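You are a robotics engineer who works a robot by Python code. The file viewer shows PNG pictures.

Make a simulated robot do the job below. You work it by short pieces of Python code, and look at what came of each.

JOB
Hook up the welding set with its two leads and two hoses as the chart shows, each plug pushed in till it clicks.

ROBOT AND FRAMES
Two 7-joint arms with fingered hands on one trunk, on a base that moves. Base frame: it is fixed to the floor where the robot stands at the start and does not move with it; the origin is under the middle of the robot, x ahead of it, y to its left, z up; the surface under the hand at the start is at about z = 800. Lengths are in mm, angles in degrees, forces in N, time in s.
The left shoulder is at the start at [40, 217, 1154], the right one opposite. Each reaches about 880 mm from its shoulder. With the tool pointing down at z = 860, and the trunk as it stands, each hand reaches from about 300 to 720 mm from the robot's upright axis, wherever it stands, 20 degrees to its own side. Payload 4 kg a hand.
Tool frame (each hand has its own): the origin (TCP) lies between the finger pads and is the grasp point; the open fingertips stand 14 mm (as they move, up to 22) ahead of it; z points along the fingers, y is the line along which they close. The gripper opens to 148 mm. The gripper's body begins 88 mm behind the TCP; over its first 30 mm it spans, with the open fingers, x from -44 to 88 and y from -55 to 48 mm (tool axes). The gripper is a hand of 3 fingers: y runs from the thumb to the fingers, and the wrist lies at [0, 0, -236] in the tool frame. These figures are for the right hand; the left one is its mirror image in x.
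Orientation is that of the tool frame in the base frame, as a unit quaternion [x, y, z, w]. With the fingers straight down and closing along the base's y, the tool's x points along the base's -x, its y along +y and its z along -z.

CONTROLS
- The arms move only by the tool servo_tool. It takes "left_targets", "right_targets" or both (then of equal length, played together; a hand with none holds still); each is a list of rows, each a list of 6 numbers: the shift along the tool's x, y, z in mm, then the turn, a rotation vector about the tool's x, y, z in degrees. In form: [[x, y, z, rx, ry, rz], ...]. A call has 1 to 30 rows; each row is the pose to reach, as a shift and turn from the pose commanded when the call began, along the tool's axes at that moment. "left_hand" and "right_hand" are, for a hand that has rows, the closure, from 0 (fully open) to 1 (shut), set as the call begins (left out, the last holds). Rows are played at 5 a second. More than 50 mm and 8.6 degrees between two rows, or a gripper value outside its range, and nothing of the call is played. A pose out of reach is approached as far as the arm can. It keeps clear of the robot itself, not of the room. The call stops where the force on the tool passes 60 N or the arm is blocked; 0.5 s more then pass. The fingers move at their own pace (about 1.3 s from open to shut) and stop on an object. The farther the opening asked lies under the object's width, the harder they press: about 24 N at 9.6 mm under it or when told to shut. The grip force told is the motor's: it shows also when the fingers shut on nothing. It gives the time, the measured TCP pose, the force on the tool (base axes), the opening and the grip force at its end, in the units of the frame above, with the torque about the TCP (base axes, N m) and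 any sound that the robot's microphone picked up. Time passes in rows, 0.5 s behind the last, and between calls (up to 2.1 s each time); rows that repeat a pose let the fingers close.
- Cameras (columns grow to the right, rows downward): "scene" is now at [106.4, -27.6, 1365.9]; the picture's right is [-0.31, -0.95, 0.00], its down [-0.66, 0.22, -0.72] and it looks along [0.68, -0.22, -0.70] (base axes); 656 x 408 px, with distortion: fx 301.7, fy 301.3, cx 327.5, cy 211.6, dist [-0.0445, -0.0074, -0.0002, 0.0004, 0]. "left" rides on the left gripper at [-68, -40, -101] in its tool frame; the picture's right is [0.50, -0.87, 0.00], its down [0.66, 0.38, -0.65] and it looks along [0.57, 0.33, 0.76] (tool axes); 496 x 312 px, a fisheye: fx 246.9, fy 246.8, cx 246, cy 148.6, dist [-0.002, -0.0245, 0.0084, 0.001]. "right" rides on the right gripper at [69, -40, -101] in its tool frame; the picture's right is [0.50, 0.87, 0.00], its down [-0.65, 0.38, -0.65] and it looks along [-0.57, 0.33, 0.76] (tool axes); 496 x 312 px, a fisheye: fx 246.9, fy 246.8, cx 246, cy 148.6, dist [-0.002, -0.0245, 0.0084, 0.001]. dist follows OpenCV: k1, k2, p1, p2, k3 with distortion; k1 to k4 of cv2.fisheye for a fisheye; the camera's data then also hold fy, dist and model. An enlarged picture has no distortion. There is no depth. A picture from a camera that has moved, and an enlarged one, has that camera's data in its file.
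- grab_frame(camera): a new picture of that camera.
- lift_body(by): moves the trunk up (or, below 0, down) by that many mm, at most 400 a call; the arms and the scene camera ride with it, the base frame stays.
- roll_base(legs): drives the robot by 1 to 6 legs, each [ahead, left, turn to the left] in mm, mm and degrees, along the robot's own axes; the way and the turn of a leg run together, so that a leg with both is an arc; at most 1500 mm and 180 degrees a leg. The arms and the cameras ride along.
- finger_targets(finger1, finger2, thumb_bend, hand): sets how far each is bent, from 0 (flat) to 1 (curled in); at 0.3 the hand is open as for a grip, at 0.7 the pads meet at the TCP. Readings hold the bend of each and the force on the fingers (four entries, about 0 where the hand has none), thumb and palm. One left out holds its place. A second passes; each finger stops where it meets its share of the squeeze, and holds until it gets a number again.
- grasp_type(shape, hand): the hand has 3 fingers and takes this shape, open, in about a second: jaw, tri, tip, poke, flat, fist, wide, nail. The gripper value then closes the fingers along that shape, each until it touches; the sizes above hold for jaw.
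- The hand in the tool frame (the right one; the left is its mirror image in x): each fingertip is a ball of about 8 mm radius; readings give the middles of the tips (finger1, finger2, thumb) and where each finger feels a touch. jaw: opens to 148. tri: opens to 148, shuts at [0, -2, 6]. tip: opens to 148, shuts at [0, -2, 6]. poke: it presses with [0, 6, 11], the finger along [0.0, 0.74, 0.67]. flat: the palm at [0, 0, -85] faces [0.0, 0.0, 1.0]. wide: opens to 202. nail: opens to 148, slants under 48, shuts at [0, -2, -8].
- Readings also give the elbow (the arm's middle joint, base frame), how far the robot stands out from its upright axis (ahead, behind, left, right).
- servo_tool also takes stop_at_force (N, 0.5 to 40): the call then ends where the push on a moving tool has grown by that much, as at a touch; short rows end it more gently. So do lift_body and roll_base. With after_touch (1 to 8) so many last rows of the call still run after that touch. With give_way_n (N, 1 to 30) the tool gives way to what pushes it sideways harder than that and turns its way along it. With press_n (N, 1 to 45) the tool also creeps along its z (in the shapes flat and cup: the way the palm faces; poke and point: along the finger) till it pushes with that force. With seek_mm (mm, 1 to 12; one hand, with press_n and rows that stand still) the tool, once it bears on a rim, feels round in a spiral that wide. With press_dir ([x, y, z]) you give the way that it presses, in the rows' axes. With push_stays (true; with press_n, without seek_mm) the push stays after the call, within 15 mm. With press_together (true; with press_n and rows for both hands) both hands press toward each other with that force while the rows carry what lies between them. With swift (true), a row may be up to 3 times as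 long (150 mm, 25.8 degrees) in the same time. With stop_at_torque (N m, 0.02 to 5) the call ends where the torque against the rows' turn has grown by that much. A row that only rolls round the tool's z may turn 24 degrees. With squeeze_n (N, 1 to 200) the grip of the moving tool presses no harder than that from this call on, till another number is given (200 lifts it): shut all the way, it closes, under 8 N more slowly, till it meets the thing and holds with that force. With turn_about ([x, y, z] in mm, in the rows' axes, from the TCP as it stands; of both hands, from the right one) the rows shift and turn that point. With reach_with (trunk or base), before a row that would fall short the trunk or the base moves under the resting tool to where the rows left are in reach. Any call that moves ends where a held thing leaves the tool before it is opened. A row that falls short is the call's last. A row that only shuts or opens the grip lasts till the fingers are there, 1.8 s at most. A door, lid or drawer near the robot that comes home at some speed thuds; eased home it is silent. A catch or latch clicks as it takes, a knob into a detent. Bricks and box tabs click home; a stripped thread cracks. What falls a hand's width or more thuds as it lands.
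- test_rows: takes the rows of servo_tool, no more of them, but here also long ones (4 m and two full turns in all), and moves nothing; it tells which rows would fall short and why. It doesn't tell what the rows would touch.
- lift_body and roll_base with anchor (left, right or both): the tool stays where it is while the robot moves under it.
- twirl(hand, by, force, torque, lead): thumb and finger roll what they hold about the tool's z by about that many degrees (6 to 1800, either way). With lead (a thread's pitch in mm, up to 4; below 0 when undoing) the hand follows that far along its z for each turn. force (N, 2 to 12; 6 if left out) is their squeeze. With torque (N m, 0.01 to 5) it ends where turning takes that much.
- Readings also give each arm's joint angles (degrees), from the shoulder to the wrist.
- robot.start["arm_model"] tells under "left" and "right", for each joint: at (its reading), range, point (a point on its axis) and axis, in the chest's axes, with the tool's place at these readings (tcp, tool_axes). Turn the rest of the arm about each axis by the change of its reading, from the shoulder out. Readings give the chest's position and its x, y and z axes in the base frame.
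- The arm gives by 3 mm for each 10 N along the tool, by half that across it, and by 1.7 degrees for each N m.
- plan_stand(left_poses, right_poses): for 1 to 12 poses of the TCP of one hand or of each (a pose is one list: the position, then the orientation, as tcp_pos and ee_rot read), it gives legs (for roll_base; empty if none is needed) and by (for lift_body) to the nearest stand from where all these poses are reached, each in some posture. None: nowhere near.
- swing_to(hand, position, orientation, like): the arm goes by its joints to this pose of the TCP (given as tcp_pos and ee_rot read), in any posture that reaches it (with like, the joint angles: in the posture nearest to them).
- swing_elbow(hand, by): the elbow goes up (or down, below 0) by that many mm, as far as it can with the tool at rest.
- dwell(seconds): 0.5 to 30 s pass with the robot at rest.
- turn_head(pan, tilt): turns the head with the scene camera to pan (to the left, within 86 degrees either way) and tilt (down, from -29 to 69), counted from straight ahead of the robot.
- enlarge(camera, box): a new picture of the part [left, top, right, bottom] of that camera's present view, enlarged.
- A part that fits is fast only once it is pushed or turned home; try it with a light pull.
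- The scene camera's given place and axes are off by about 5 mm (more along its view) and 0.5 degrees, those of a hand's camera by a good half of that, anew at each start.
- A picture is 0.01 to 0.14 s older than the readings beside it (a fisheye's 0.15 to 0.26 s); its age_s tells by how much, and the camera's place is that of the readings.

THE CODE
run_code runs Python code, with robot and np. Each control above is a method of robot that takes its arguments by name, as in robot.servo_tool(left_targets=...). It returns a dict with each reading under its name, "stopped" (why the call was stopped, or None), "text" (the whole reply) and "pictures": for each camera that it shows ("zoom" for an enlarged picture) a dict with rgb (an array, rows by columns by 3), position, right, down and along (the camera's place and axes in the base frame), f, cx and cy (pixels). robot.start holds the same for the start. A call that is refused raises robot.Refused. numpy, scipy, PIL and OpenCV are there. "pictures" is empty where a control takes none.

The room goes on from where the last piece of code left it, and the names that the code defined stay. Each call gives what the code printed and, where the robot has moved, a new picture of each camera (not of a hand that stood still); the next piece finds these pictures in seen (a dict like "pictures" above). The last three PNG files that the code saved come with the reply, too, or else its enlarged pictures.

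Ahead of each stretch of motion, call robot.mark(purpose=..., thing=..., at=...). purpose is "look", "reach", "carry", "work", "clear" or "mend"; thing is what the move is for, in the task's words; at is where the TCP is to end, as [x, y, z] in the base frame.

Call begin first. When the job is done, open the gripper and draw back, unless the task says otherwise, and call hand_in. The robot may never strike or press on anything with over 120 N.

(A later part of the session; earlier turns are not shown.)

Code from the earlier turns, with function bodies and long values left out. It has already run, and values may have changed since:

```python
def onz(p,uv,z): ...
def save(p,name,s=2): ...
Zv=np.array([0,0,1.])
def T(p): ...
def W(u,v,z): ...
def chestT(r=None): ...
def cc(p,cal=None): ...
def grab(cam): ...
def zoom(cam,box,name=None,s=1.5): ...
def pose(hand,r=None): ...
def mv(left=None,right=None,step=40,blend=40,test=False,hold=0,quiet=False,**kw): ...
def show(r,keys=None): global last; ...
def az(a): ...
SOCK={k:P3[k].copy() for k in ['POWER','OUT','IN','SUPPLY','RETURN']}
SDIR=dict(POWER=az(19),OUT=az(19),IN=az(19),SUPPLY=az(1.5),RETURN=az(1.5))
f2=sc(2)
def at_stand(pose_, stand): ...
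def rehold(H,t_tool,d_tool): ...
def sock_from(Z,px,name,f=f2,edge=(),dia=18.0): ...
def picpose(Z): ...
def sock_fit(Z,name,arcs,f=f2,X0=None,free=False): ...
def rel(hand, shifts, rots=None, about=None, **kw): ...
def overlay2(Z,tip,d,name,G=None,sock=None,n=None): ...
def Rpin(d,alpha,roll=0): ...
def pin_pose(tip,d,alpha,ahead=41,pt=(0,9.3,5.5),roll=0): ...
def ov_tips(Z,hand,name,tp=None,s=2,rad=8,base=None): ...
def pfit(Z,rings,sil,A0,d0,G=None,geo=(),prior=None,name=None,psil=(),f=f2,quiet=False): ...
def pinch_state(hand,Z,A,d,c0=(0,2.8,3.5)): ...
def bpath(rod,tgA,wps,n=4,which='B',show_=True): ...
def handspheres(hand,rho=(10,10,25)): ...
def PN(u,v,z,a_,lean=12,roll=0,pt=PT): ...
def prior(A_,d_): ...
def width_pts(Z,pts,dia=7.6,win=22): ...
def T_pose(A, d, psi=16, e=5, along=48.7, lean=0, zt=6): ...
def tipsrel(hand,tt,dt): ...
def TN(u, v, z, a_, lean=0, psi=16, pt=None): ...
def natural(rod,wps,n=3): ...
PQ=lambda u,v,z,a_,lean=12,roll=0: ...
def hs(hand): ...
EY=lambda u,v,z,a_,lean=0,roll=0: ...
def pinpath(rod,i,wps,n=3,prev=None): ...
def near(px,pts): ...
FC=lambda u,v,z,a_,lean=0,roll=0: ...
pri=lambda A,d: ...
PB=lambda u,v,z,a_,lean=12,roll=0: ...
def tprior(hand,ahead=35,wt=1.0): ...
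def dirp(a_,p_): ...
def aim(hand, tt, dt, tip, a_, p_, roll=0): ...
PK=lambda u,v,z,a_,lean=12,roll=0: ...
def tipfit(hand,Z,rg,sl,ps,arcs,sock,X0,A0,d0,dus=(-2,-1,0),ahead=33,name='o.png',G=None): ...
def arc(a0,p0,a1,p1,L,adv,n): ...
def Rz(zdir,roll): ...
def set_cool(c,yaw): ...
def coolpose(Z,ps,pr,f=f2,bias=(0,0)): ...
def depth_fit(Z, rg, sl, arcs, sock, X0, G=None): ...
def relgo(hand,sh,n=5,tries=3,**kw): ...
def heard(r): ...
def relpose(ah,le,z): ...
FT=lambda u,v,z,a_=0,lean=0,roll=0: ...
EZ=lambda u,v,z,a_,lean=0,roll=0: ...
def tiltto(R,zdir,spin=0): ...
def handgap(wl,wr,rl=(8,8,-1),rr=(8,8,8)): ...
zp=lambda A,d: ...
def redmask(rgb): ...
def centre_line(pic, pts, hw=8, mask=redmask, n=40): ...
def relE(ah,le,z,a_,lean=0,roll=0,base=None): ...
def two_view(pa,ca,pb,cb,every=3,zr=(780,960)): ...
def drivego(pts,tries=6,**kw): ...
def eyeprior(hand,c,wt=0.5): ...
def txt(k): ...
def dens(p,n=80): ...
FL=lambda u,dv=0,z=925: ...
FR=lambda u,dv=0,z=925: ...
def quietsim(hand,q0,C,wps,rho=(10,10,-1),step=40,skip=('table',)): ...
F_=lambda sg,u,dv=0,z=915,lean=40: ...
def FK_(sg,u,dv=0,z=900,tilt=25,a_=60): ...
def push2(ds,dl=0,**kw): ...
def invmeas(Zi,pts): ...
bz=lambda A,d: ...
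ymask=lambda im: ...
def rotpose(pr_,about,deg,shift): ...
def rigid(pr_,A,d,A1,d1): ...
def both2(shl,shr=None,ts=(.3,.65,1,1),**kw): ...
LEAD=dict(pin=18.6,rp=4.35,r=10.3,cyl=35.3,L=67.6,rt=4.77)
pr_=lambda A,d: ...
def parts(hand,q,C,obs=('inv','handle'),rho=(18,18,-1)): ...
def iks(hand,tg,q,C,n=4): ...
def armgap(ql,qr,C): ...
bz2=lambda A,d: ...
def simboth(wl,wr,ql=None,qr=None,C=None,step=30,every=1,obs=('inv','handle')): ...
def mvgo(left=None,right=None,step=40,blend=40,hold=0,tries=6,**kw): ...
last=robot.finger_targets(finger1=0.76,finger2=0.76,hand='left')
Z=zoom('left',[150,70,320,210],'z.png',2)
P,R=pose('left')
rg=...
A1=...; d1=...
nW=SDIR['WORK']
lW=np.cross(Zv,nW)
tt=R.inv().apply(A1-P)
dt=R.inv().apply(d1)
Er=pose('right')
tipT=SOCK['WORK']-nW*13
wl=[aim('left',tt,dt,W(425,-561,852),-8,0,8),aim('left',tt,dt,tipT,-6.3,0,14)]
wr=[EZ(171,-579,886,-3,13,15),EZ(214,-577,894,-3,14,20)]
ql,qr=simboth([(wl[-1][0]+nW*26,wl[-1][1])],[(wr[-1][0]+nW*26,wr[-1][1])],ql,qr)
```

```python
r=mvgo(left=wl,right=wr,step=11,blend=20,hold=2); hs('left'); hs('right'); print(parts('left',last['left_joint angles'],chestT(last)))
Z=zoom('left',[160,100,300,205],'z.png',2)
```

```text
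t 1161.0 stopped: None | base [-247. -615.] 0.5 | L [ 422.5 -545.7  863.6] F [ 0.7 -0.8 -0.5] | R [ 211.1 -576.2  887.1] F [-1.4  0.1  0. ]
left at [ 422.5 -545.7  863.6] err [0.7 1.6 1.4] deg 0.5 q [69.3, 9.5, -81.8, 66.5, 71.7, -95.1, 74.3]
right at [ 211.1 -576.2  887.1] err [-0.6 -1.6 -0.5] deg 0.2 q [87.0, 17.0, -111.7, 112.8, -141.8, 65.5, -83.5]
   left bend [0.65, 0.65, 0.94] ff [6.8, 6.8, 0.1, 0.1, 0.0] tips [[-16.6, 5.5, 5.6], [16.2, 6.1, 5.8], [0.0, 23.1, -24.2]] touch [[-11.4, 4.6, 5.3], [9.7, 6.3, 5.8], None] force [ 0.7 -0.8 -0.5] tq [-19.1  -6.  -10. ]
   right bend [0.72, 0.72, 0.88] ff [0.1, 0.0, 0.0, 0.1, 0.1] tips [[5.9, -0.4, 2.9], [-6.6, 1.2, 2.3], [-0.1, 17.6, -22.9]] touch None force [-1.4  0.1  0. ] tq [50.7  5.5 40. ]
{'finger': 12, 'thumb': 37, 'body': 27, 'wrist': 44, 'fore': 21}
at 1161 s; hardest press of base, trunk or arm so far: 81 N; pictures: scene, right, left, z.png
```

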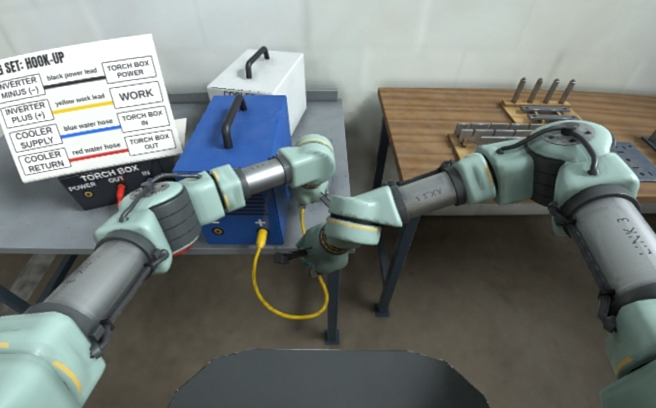

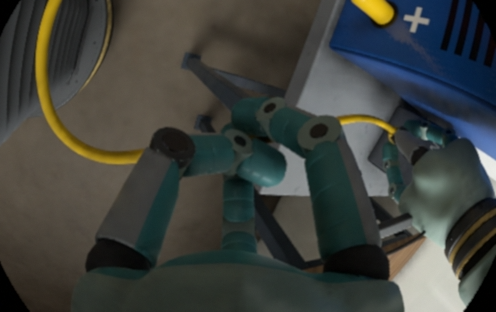

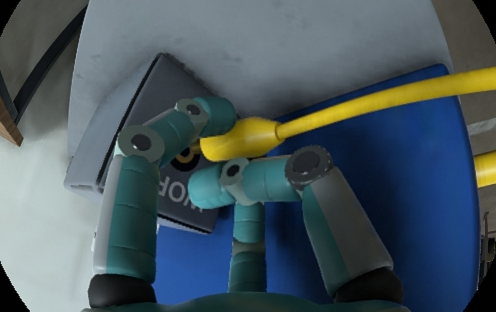

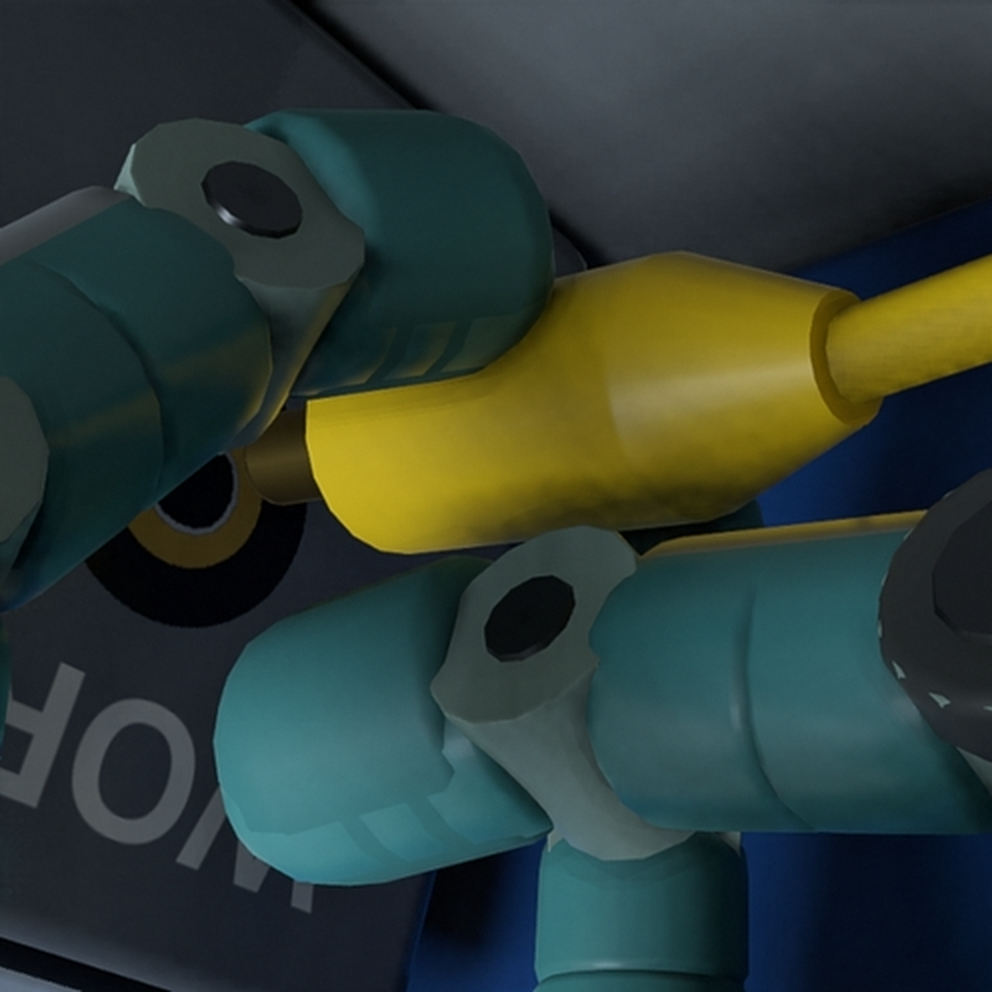

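```python
arcs={30.2:[(88,563),(125,605),(190,628),(250,609),(290,565),(304,510)],18:[(129,527),(155,558),(195,569),(240,548),(261,505)],10.4:[(155,505),(175,529),(200,534),(228,515),(238,485),(230,455)]}
rg={'tail':[(832,290),(812,320),(814,370),(838,412),(868,422)],'face':[(308,403),(305,440),(318,490),(350,535),(395,554)],'tip':[(245,452),(248,480),(262,496),(280,502)],'cone':[(680,251),(630,280),(607,360),(620,440),(730,516)]}
sl=[(570,277),(630,261),(450,549),(500,544),(680,524)]; ps_=[(290,411),(310,501)]
A1,d1,st=tipfit('left',Z,rg,sl,ps_,arcs,'WORK',SOCK['WORK'],tipT,nW,dus=(-2,0),ahead=38,G=LEAD)
A1f,d1f,_=pfit(Z,rg,sl,A1,d1,G=LEAD,psil=ps_); Sw=sock_fit(Z,'WORK',arcs,free=True); print('free-free',((A1f-Sw)@np.c_[nW,lW,Zv]).round(1))
```

```text
pfit rms 0.14 tip [ 468.1 -552.4  861.5] az -6.5 pitch -2.0 {}
  in hand: tip [ 3.8 40.6 21.5] a_rel 25.7 yaw 3.8 ahead 38.8 pivot [1.3 5.7 4.7]
  touch mid [-0.9  5.4  5.5]
socket [ 485.7 -552.6  860.5] rms 0.28
   free: tip-socket (in,left,up) [-17.5  -1.7   0.9]
socket [ 479.1 -555.6  862.7] rms 0.36
   tip-socket (in,left,up) [-11.3   2.   -1.3]
socket [ 481.1 -554.6  862.1] rms 0.32
   tip-socket (in,left,up) [-13.2   0.8  -0.6]
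pfit rms 0.12 tip [ 467.3 -552.7  861.8] az -6.2 pitch -2.2 {}
socket [ 485.7 -552.6  860.5] rms 0.28
free-free [-18.3  -2.2   1.2]
at 1161 s; hardest press of base, trunk or arm so far: 81 N; pictures: o.png
```

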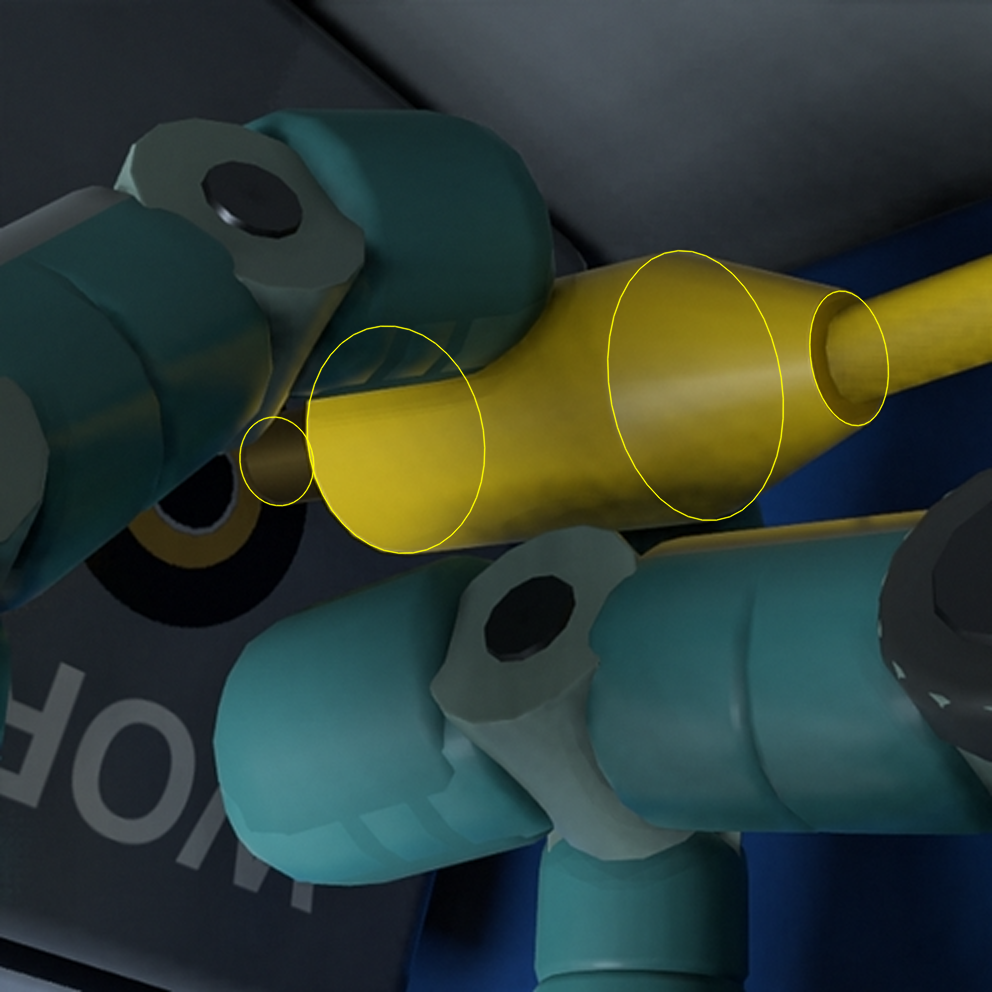

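```python
robot.mark(purpose='work',thing='yellow work lead plug into WORK',at=[float(x) for x in pose('left')[0]+nW*25])
r=both2(nW*10.5-lW*0.4+Zv*0.4,nW*10.5-Zv*3,stop_at_force=3)
Z=zoom('left',[165,120,245,185],'z.png',2)
```

```text
moved L [10.9 -4.1  0.1] R [11.4 -1.3 -1.3] | None | heard None | F [ 1.3 -0.1 -0.9] [-1.2 -0.2 -0.1]
   left bend [0.66, 0.65, 0.94] ff [6.6, 7.0, 0.0, 0.0, 0.0] tips [[-16.6, 5.5, 5.6], [16.2, 6.1, 5.8], [0.0, 23.1, -24.2]] touch [[-10.9, 4.4, 5.2], [10.1, 6.1, 6.6], None] force [ 1.3 -0.1 -0.9] tq [ 21.6 -35.1 -10. ]
   right bend [0.72, 0.72, 0.9] ff [0.1, 0.1, 0.0, 0.0, 0.1] tips [[5.9, -0.4, 2.9], [-6.0, 1.5, 3.4], [-0.1, 17.8, -19.8]] touch None force [-1.2 -0.2 -0.1] tq [22.1 -3.5 20. ]
at 1163 s; hardest press of base, trunk or arm so far: 81 N; pictures: scene, right, left, z.png
```

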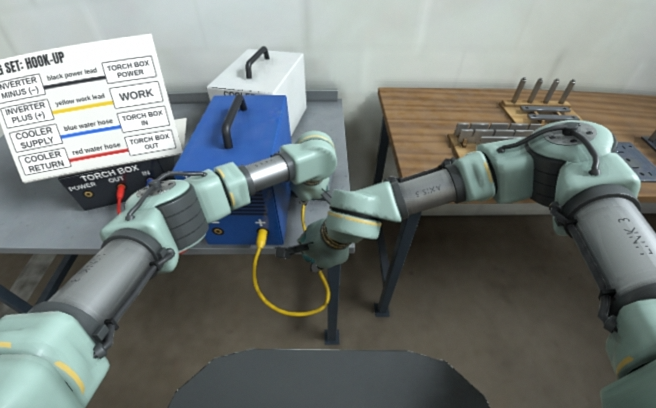

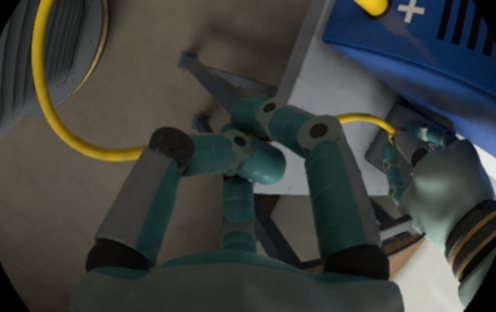

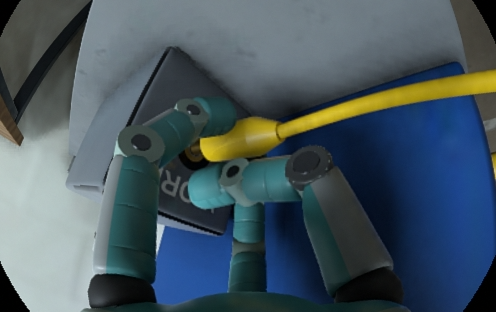

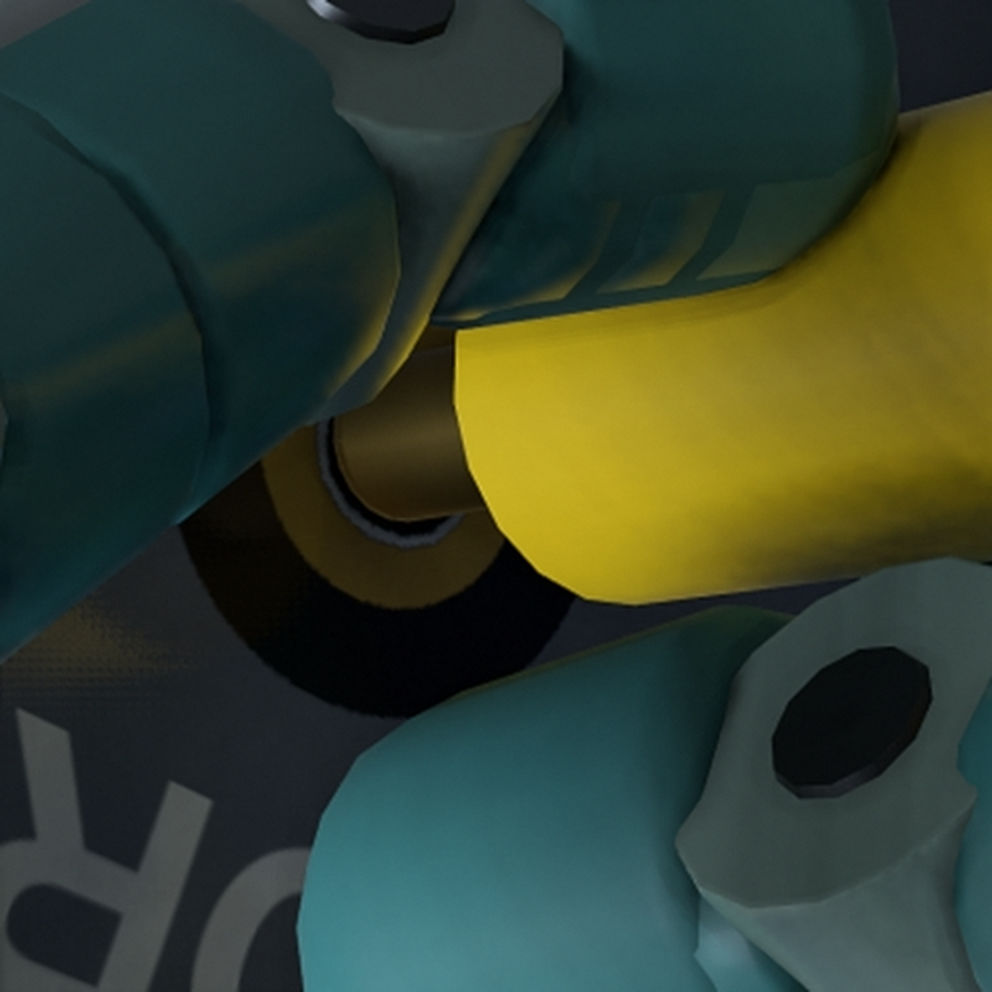

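```python
arcs={30.2:[(180,526),(215,610),(280,680),(370,716),(520,669),(572,600)],18:[(262,460),(285,535),(340,590),(410,609),(470,588),(502,543)],10.4:[(319,425),(325,480),(355,525),(405,547),(445,537),(462,517)]}
Sw=sock_fit(Z,'WORK',arcs,free=True)
P,R=pose('left',picpose(Z)); A_=P+R.apply([3.8,40.6,21.5]); d_=R.apply(st[1])
A1,d1,_=pfit(Z,{'tip':[(336,420),(342,465),(365,502),(405,521)],'face':[(457,335),(455,405),(470,475),(510,550),(570,592),(635,605)]},[(750,592),(850,579),(920,110),(980,94)],A_,d_,G=LEAD,psil=[(450,515),(440,348)],prior=lambda A,d:tprior('left',38)(A,d)+list(20*(d-d_)),name='o.png')
for du in (-2,0,2,4): S_=sock_fit(Z,'WORK',arcs,X0=SOCK['WORK']+nW*du); print(du,((A1-S_)@np.c_[nW,lW,Zv]).round(1))
```

```text
socket [ 487.2 -550.2  860. ] rms 0.19
pfit rms 0.13 tip [ 475.9 -555.6  863.8] az -6.4 pitch -1.8 {}
socket [ 479.3 -554.   862.7] rms 0.33
-2 [-3.1 -2.   1.1]
socket [ 481.4 -553.   862. ] rms 0.28
0 [-5.1 -3.2  1.8]
socket [ 483.4 -552.   861.3] rms 0.23
2 [-7.  -4.4  2.5]
socket [ 485.5 -551.   860.6] rms 0.20
4 [-9.  -5.6  3.2]
at 1163 s; hardest press of base, trunk or arm so far: 81 N; pictures: o.png
```

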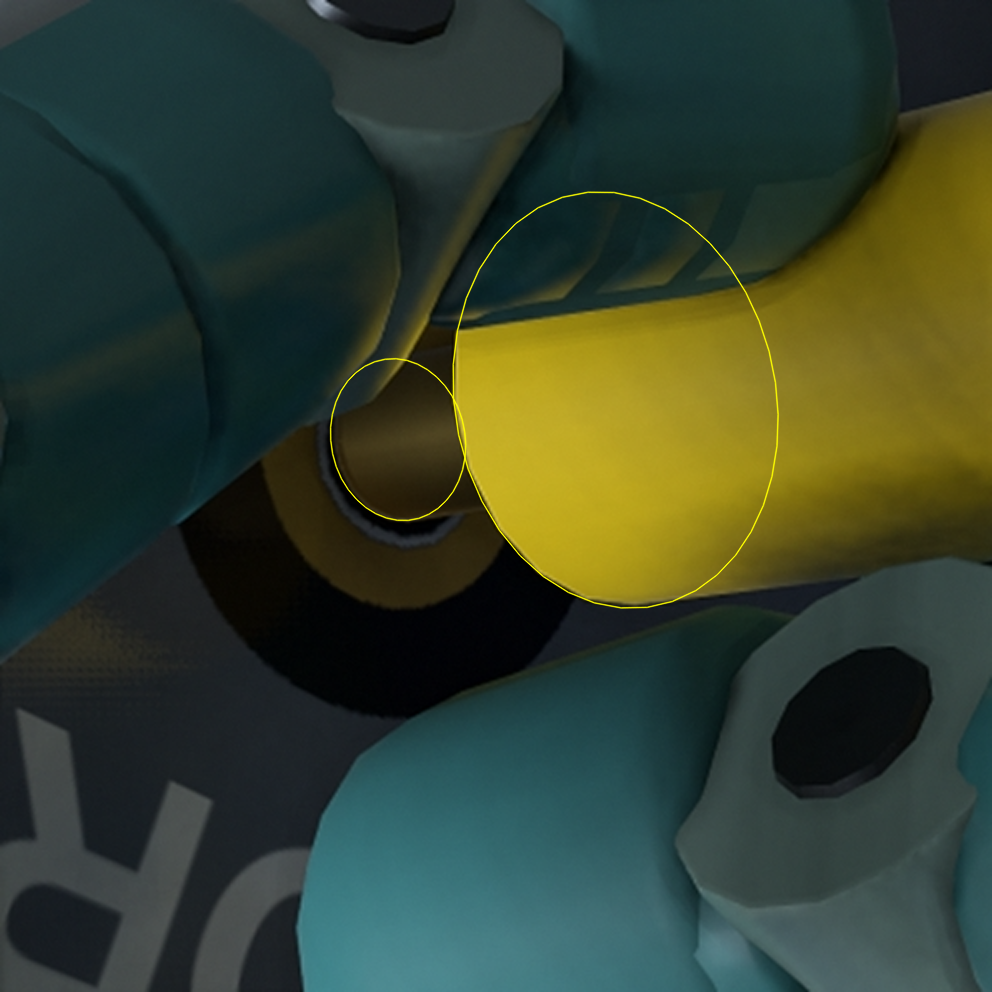

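```python
r=both2(nW*6.0+lW*3.7-Zv*2.1,ts=(.2,.4,.6,.8,1,1),stop_at_force=2.0)
Z=zoom('left',[165,120,245,185],'z.png',2)
```

```text
moved L [ 3.9  3.  -1.6] R [ 5.9  3.4 -4.1] | None | heard None | F [ 1.4  0.  -0.5] [-1.7 -0.3  0.1]
   left bend [0.66, 0.65, 0.94] ff [6.7, 7.1, 0.1, 0.0, 0.1] tips [[-16.6, 5.5, 5.6], [16.2, 6.1, 5.8], [0.0, 23.1, -24.2]] touch [[-10.7, 4.8, 4.8], [9.9, 6.2, 5.6], None] force [ 1.4  0.  -0.5] tq [63.2 -1.  30. ]
   right bend [0.72, 0.72, 0.88] ff [0.0, 0.1, 0.0, 0.1, 0.0] tips [[5.9, -0.4, 2.9], [-6.5, 1.3, 3.0], [-0.3, 18.2, -22.9]] touch None force [-1.7 -0.3  0.1] tq [ 0.  0. 50.]
at 1165 s; hardest press of base, trunk or arm so far: 81 N; pictures: scene, right, left, z.png
```

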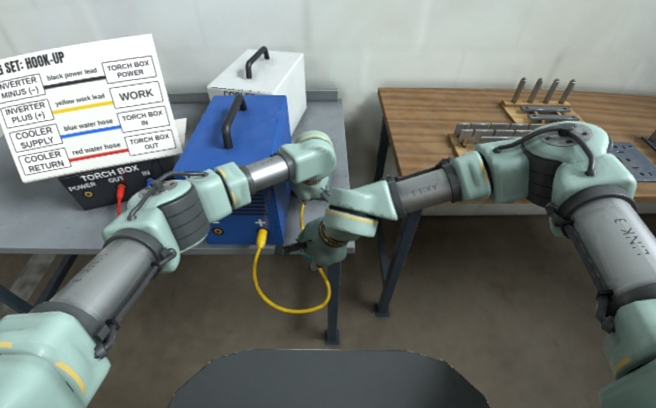

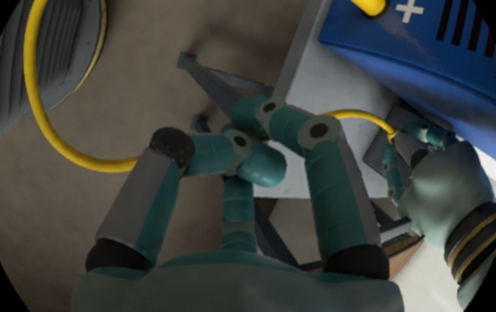

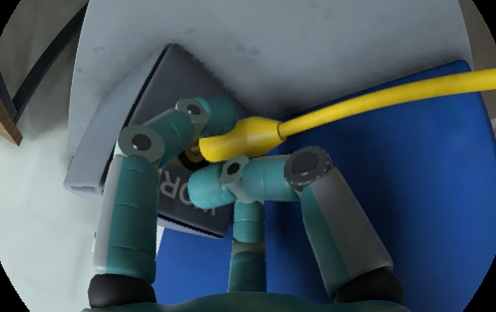

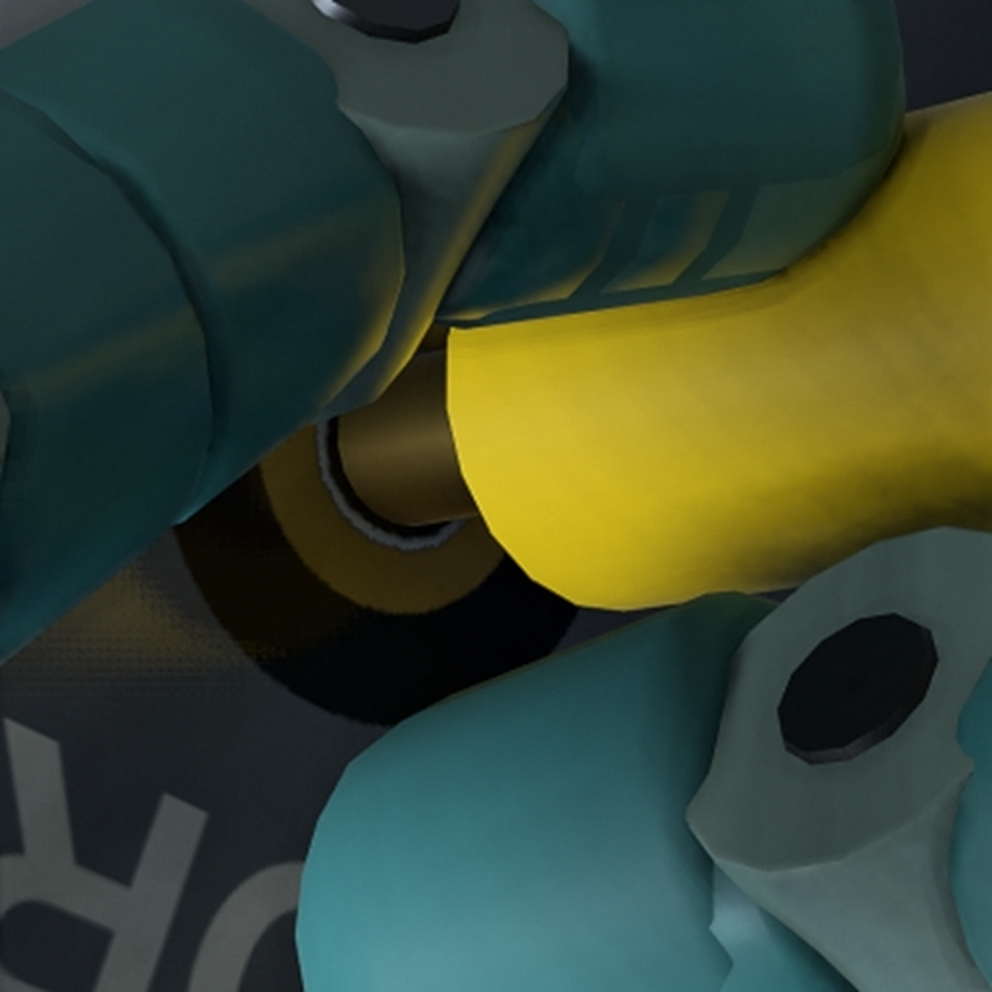

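```python
r=both2(nW*15-lW*0.5,nW*10,ts=(.15,.3,.5,.7,.85,1,1),stop_at_force=7)
Z=zoom('left',[160,100,300,205],'z.png',2)
```

```text
moved L [ 8.4 -1.   0.2] R [ 5.3 -1.2  1.6] | stopped in row 6 (left hand): the force on the tool changed by as much as was asked; the commanded pose now lies on the row's line, as far along as the tool got | heard None | F [-3.1  0.1  0.4] [-1.6 -0.1  0.4]
   left bend [0.67, 0.67, 0.94] ff [8.1, 8.0, 0.0, 0.0, 0.1] tips [[-15.8, 0.9, 4.1], [15.5, 2.0, 5.1], [0.0, 23.1, -24.2]] touch [[-9.8, 1.0, 3.4], [10.6, 2.4, 5.4], None] force [-3.1  0.1  0.4] tq [  0.   0. -10.]
   right bend [0.72, 0.72, 0.86] ff [0.0, 0.0, 0.0, 0.1, 0.0] tips [[5.9, -0.4, 2.9], [-6.5, 1.3, 3.0], [0.2, 17.2, -21.8]] touch None force [-1.6 -0.1  0.4] tq [ 25.1 -13.1  10. ]
at 1167 s; hardest press of base, trunk or arm so far: 81 N; pictures: scene, right, left, z.png
```

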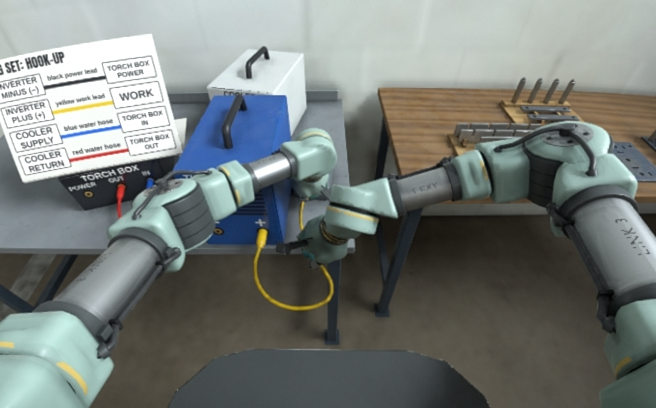

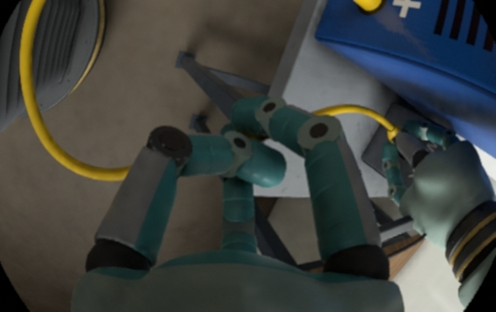

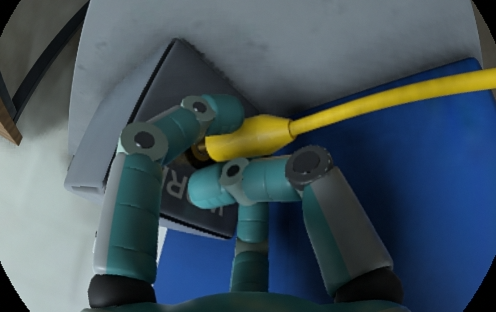

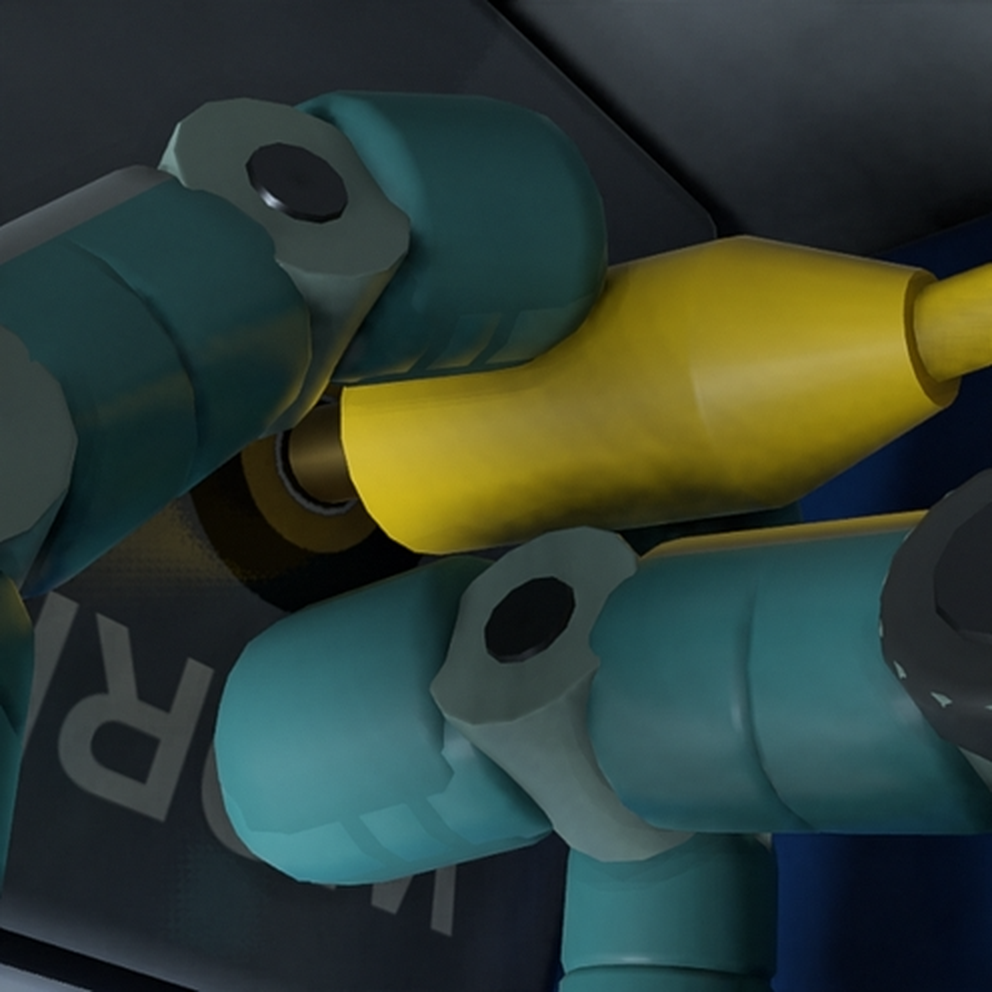

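```python
arcs={30.2:[(190,492),(215,548),(255,592),(292,609)],18:[(241,450),(255,503),(290,540),(335,553),(375,532)],10.4:[(276,437),(280,475),(300,505),(335,514),(357,500)]}
Sw=sock_fit(Z,'WORK',arcs,X0=SOCK['WORK']+nW*0.5); Swf=sock_fit(Z,'WORK',arcs,free=True)
rg={'tail':[(920,269),(904,300),(906,350),(925,395),(950,405)],'face':[(343,388),(341,425),(352,480),(382,530),(430,555)],'cone':[(740,236),(705,270),(692,350),(705,420),(790,502)]}
sl=[(630,262),(700,245),(480,550),(660,525),(740,511)]; ps_=[(335,403),(345,500)]
for S_ in (Sw,Swf):
    A1,d1,_=pfit(Z,rg,sl,Sw+nW*3,nW,G=LEAD,psil=ps_,prior=lambda A,d:list(0.5*((S_-A)-d*((S_-A)@d))),name='o.png'); print(((A1-S_)@np.c_[nW,lW,Zv]).round(1)); pinch_state('left',Z,A1,d1,c0=(0,1.5,4.6))
A1,d1,_=pfit(Z,rg,sl,Sw+nW*3,nW,G=LEAD,psil=ps_)
# box face direction from its bottom edge
e1,e2=onz(cc(Z),f2(490,2),801.5),onz(cc(Z),f2(700,203),801.5); print(T(e1),T(e2),np.degrees(np.arctan2(T(e2-e1)[0],T(e2-e1)[1])))
```

```text
socket [ 481.8 -553.   859.9] rms 0.19
socket [ 485.1 -551.4  858.7] rms 0.17
pfit rms 0.11 tip [ 487.4 -554.   860.1] az -11.2 pitch 2.3 {}
[ 5.7 -0.4  0.2]
  in hand: tip [ 1.8 37.5 17. ] a_rel 20.6 yaw 0.2 ahead 38.0 pivot [1.6 1.9 3.6]
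pfit rms 0.22 tip [ 488.5 -553.3  859.6] az -11.4 pitch 2.6 {}
[ 3.6 -1.6  0.9]
  in hand: tip [ 2.5 38.1 18. ] a_rel 20.2 yaw 0.0 ahead 39.0 pivot [2.5 1.5 4.5]
pfit rms 0.12 tip [ 487.5 -553.9  860.1] az -11.2 pitch 2.3 {}
[ 484.4 -549.6  801.5] [ 490.1 -510.6  801.5] 8.311048053763166
at 1167 s; hardest press of base, trunk or arm so far: 81 N; pictures: o.png
```

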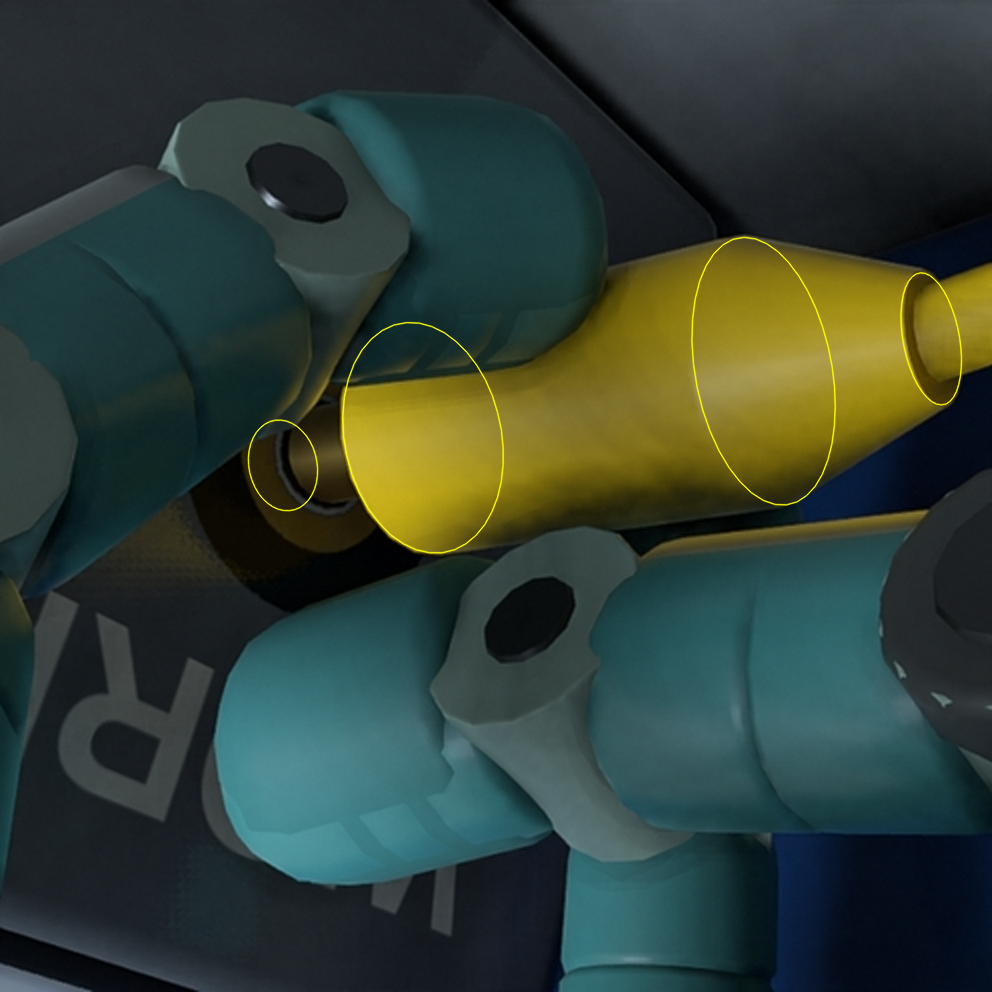

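```python
(pl_,Rl)=pose('left')
r=rel('left',[-lW*1.3+Zv*.7,-lW*2.4+Zv*1.3+nW*1.5,-lW*2.5+Zv*1.3+nW*4,-lW*2.5+Zv*1.3+nW*7,-lW*2.5+Zv*1.3+nW*10,-lW*2.5+Zv*1.3+nW*10],stop_at_force=6)
Z=zoom('left',[160,100,300,205],'z.png',2)
```

```text
moved [ 7.  -2.4  1.2] | None | heard None | F [-7.3  0.4  0.5]
   left bend [0.67, 0.67, 0.94] ff [8.6, 8.2, 0.0, 0.1, 0.0] tips [[-15.0, -0.5, 3.4], [16.5, -0.6, 5.5], [0.0, 23.1, -24.2]] touch [[-11.2, 0.1, 3.1], [9.9, 1.2, 4.6], None] force [-7.3  0.4  0.5] tq [ 10.1  34.6 -20. ]
at 1169 s; hardest press of base, trunk or arm so far: 81 N; pictures: scene, left, z.png
```

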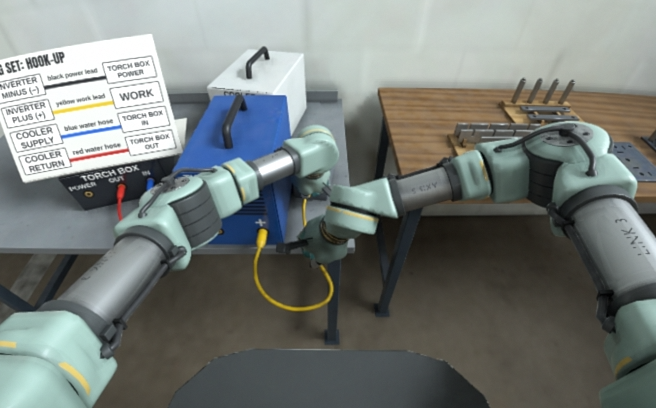

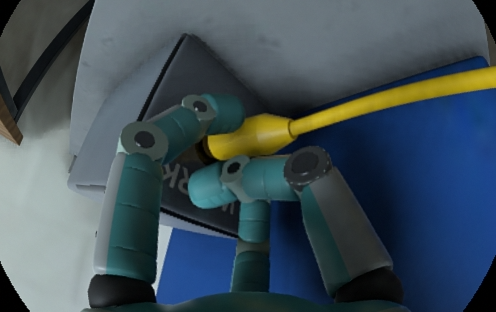

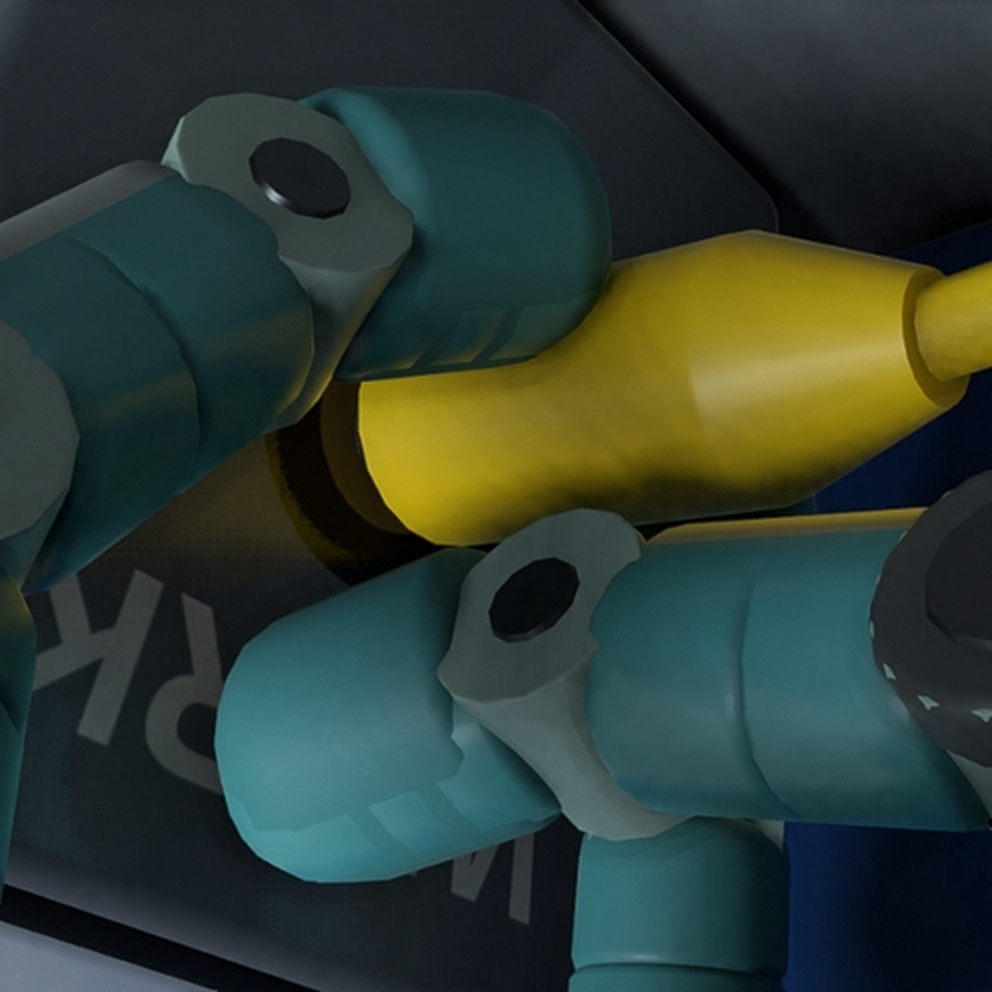

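```python
arcs={30.2:[(267,440),(280,505),(310,552),(350,584)],18:[(320,405),(326,460),(355,510),(400,533)]}
Sw=sock_fit(Z,'WORK',arcs,X0=SOCK['WORK']+nW*1.5)
rg={'tail':[(922,265),(904,295),(905,350),(925,395),(955,406)],'face':[(361,385),(358,430),(370,480),(400,525),(445,546)],'cone':[(750,230),(710,262),(690,345),(700,415),(800,502)]}
A1,d1,_=pfit(Z,rg,[(630,259),(700,241),(490,543),(680,520),(760,509)],Sw+nW*11,nW,G=LEAD,prior=lambda A,d:list(0.5*((Sw-A)-d*((Sw-A)@d)))); print(((A1-Sw)@np.c_[nW,lW,Zv]).round(1))
P,R=pose('left',picpose(Z)); tl=R.inv().apply(A1-d1*67.6-P); print('tail in tool',tl.round(1))
sh=R.apply(tl-np.array([0.5,8.3,2.8])); print(T(sh))
robot.mark(purpose='reach',thing='yellow plug in WORK (behind the cone)',at=[float(x) for x in P+sh])
last=robot.finger_targets(finger1=0.61,finger2=0.61,hand='left'); show(last); hs('left')
r=mv(left=[(P+sh,R)],step=14,hold=1,stop_at_force=4)
Z=zoom('left',[140,60,320,200],'z.png',2); hs('left')
```

```text
socket [ 482.8 -552.9  861.7] rms 0.15
pfit rms 0.12 tip [ 494.7 -554.6  862.1] az -8.0 pitch -0.5 {}
[12.1 -0.4  0.4]
tail in tool [  0.2 -26.4  -8.5]
[-35.6   7.3  -2.9]
t 1170.3 stopped: None | base [-247. -615.] 0.5 | L [ 454.2 -549.3  863.5] F [-2.3  2.6  0.4] | R [ 233.8 -576.   883.5] F [-0.5 -0.5 -0.1]
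   left bend [0.61, 0.61, 0.94] ff [0.0, 2.5, 0.0, 0.1, 0.0] tips [[-22.6, 11.6, 5.8], [21.8, 11.9, 6.5], [0.0, 23.1, -24.2]] touch [None, [35.0, 27.4, -5.4], None] force [-2.3  2.6  0.4] tq [-70.8 -74.7 140. ]
t 1172.5 stopped: None | base [-247. -615.] 0.5 | L [ 420.3 -544.   862. ] F [-0.1 -0.8  0.1] | R [ 233.9 -576.3  883.3] F [-0.9 -0.7  0.4]
left at [ 420.3 -544.   862. ] err [ 1.2 -0.1  0.1] deg 0.4 elbow [ 137.1 -367.4 1103.1] q [68.6, 9.7, -80.9, 66.8, 70.9, -95.6, 74.1]
   left bend [0.61, 0.61, 0.94] ff [0.0, 0.0, 0.1, 0.0, 0.0] tips [[-22.6, 11.6, 5.8], [21.6, 12.4, 6.4], [0.0, 23.1, -24.2]] touch None force [-0.1 -0.8  0.1] tq [ -3.5 -22.1 -20. ]
at 1173 s; hardest press of base, trunk or arm so far: 81 N; pictures: scene, left, z.png
```

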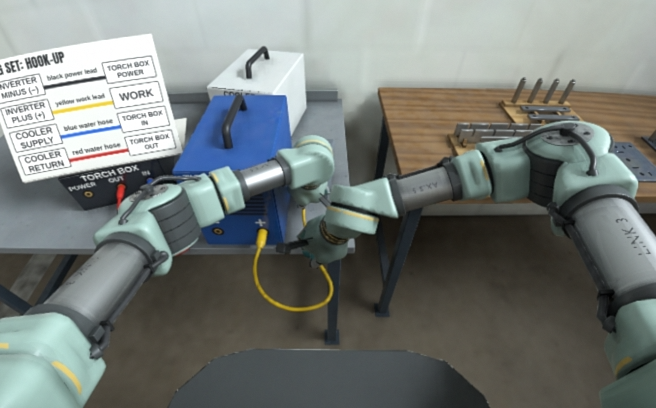

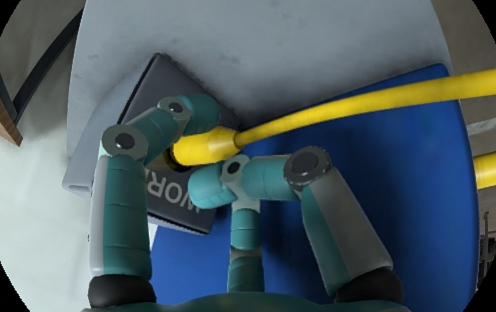

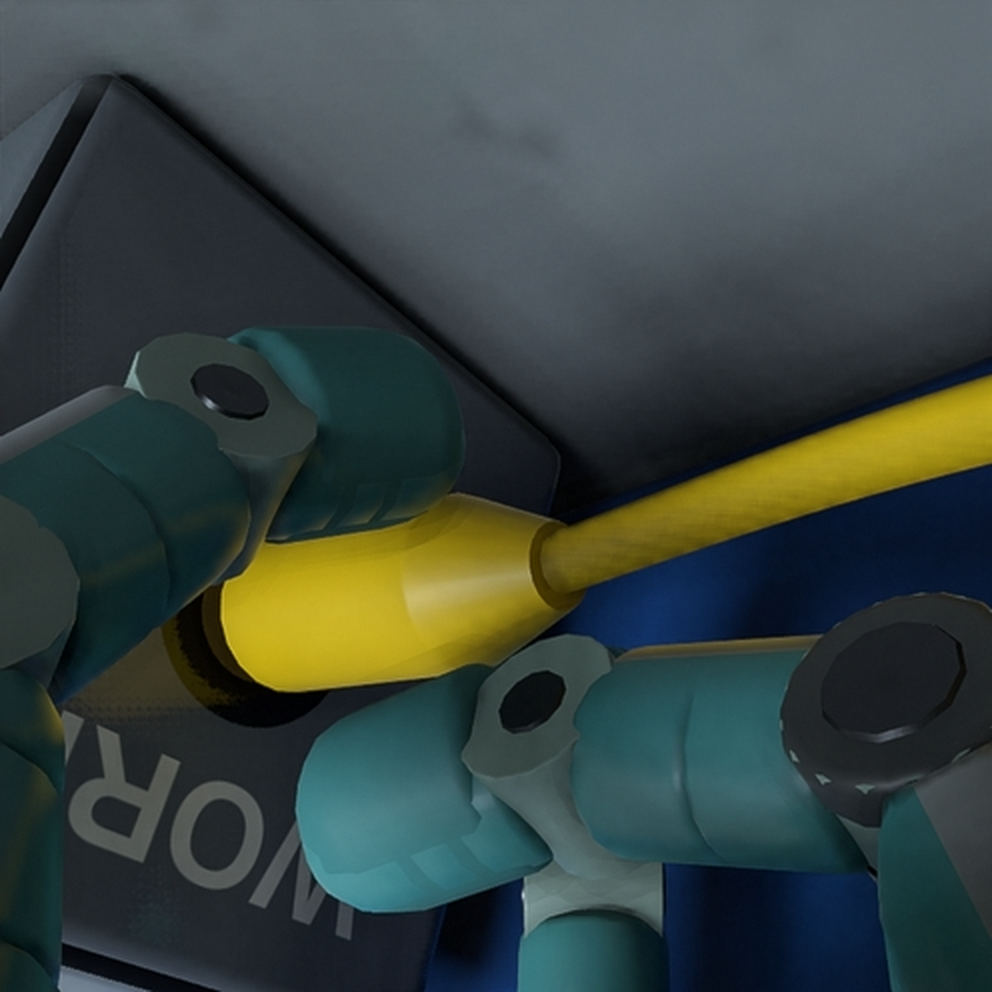

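```python
show(last); hs('left'); hs('right')
Z=zoom('left',[150,50,320,190],'a.png',2)
S=grab('scene'); save(S,'b.png',2)
Rr_=grab('right'); save(Rr_,'c.png',2)
```

```text
t 1172.5 stopped: None | base [-247. -615.] 0.5 | L [ 420.3 -544.   862. ] F [-0.1 -0.8  0.1] | R [ 233.9 -576.3  883.3] F [-0.9 -0.7  0.4]
   left bend [0.61, 0.61, 0.94] ff [0.0, 0.0, 0.1, 0.0, 0.0] tips [[-22.6, 11.6, 5.8], [21.6, 12.4, 6.4], [0.0, 23.1, -24.2]] touch None force [-0.1 -0.8  0.1] tq [ -3.5 -22.1 -20. ]
   right bend [0.72, 0.71, 0.88] ff [0.0, 0.0, 0.1, 0.0, 0.0] tips [[5.9, -0.4, 2.9], [-5.7, 2.0, 3.8], [-1.0, 18.1, -22.0]] touch None force [-0.9 -0.7  0.4] tq [-6.  19.1 40. ]
at 1173 s; hardest press of base, trunk or arm so far: 81 N; pictures: a.png, b.png, c.png
```

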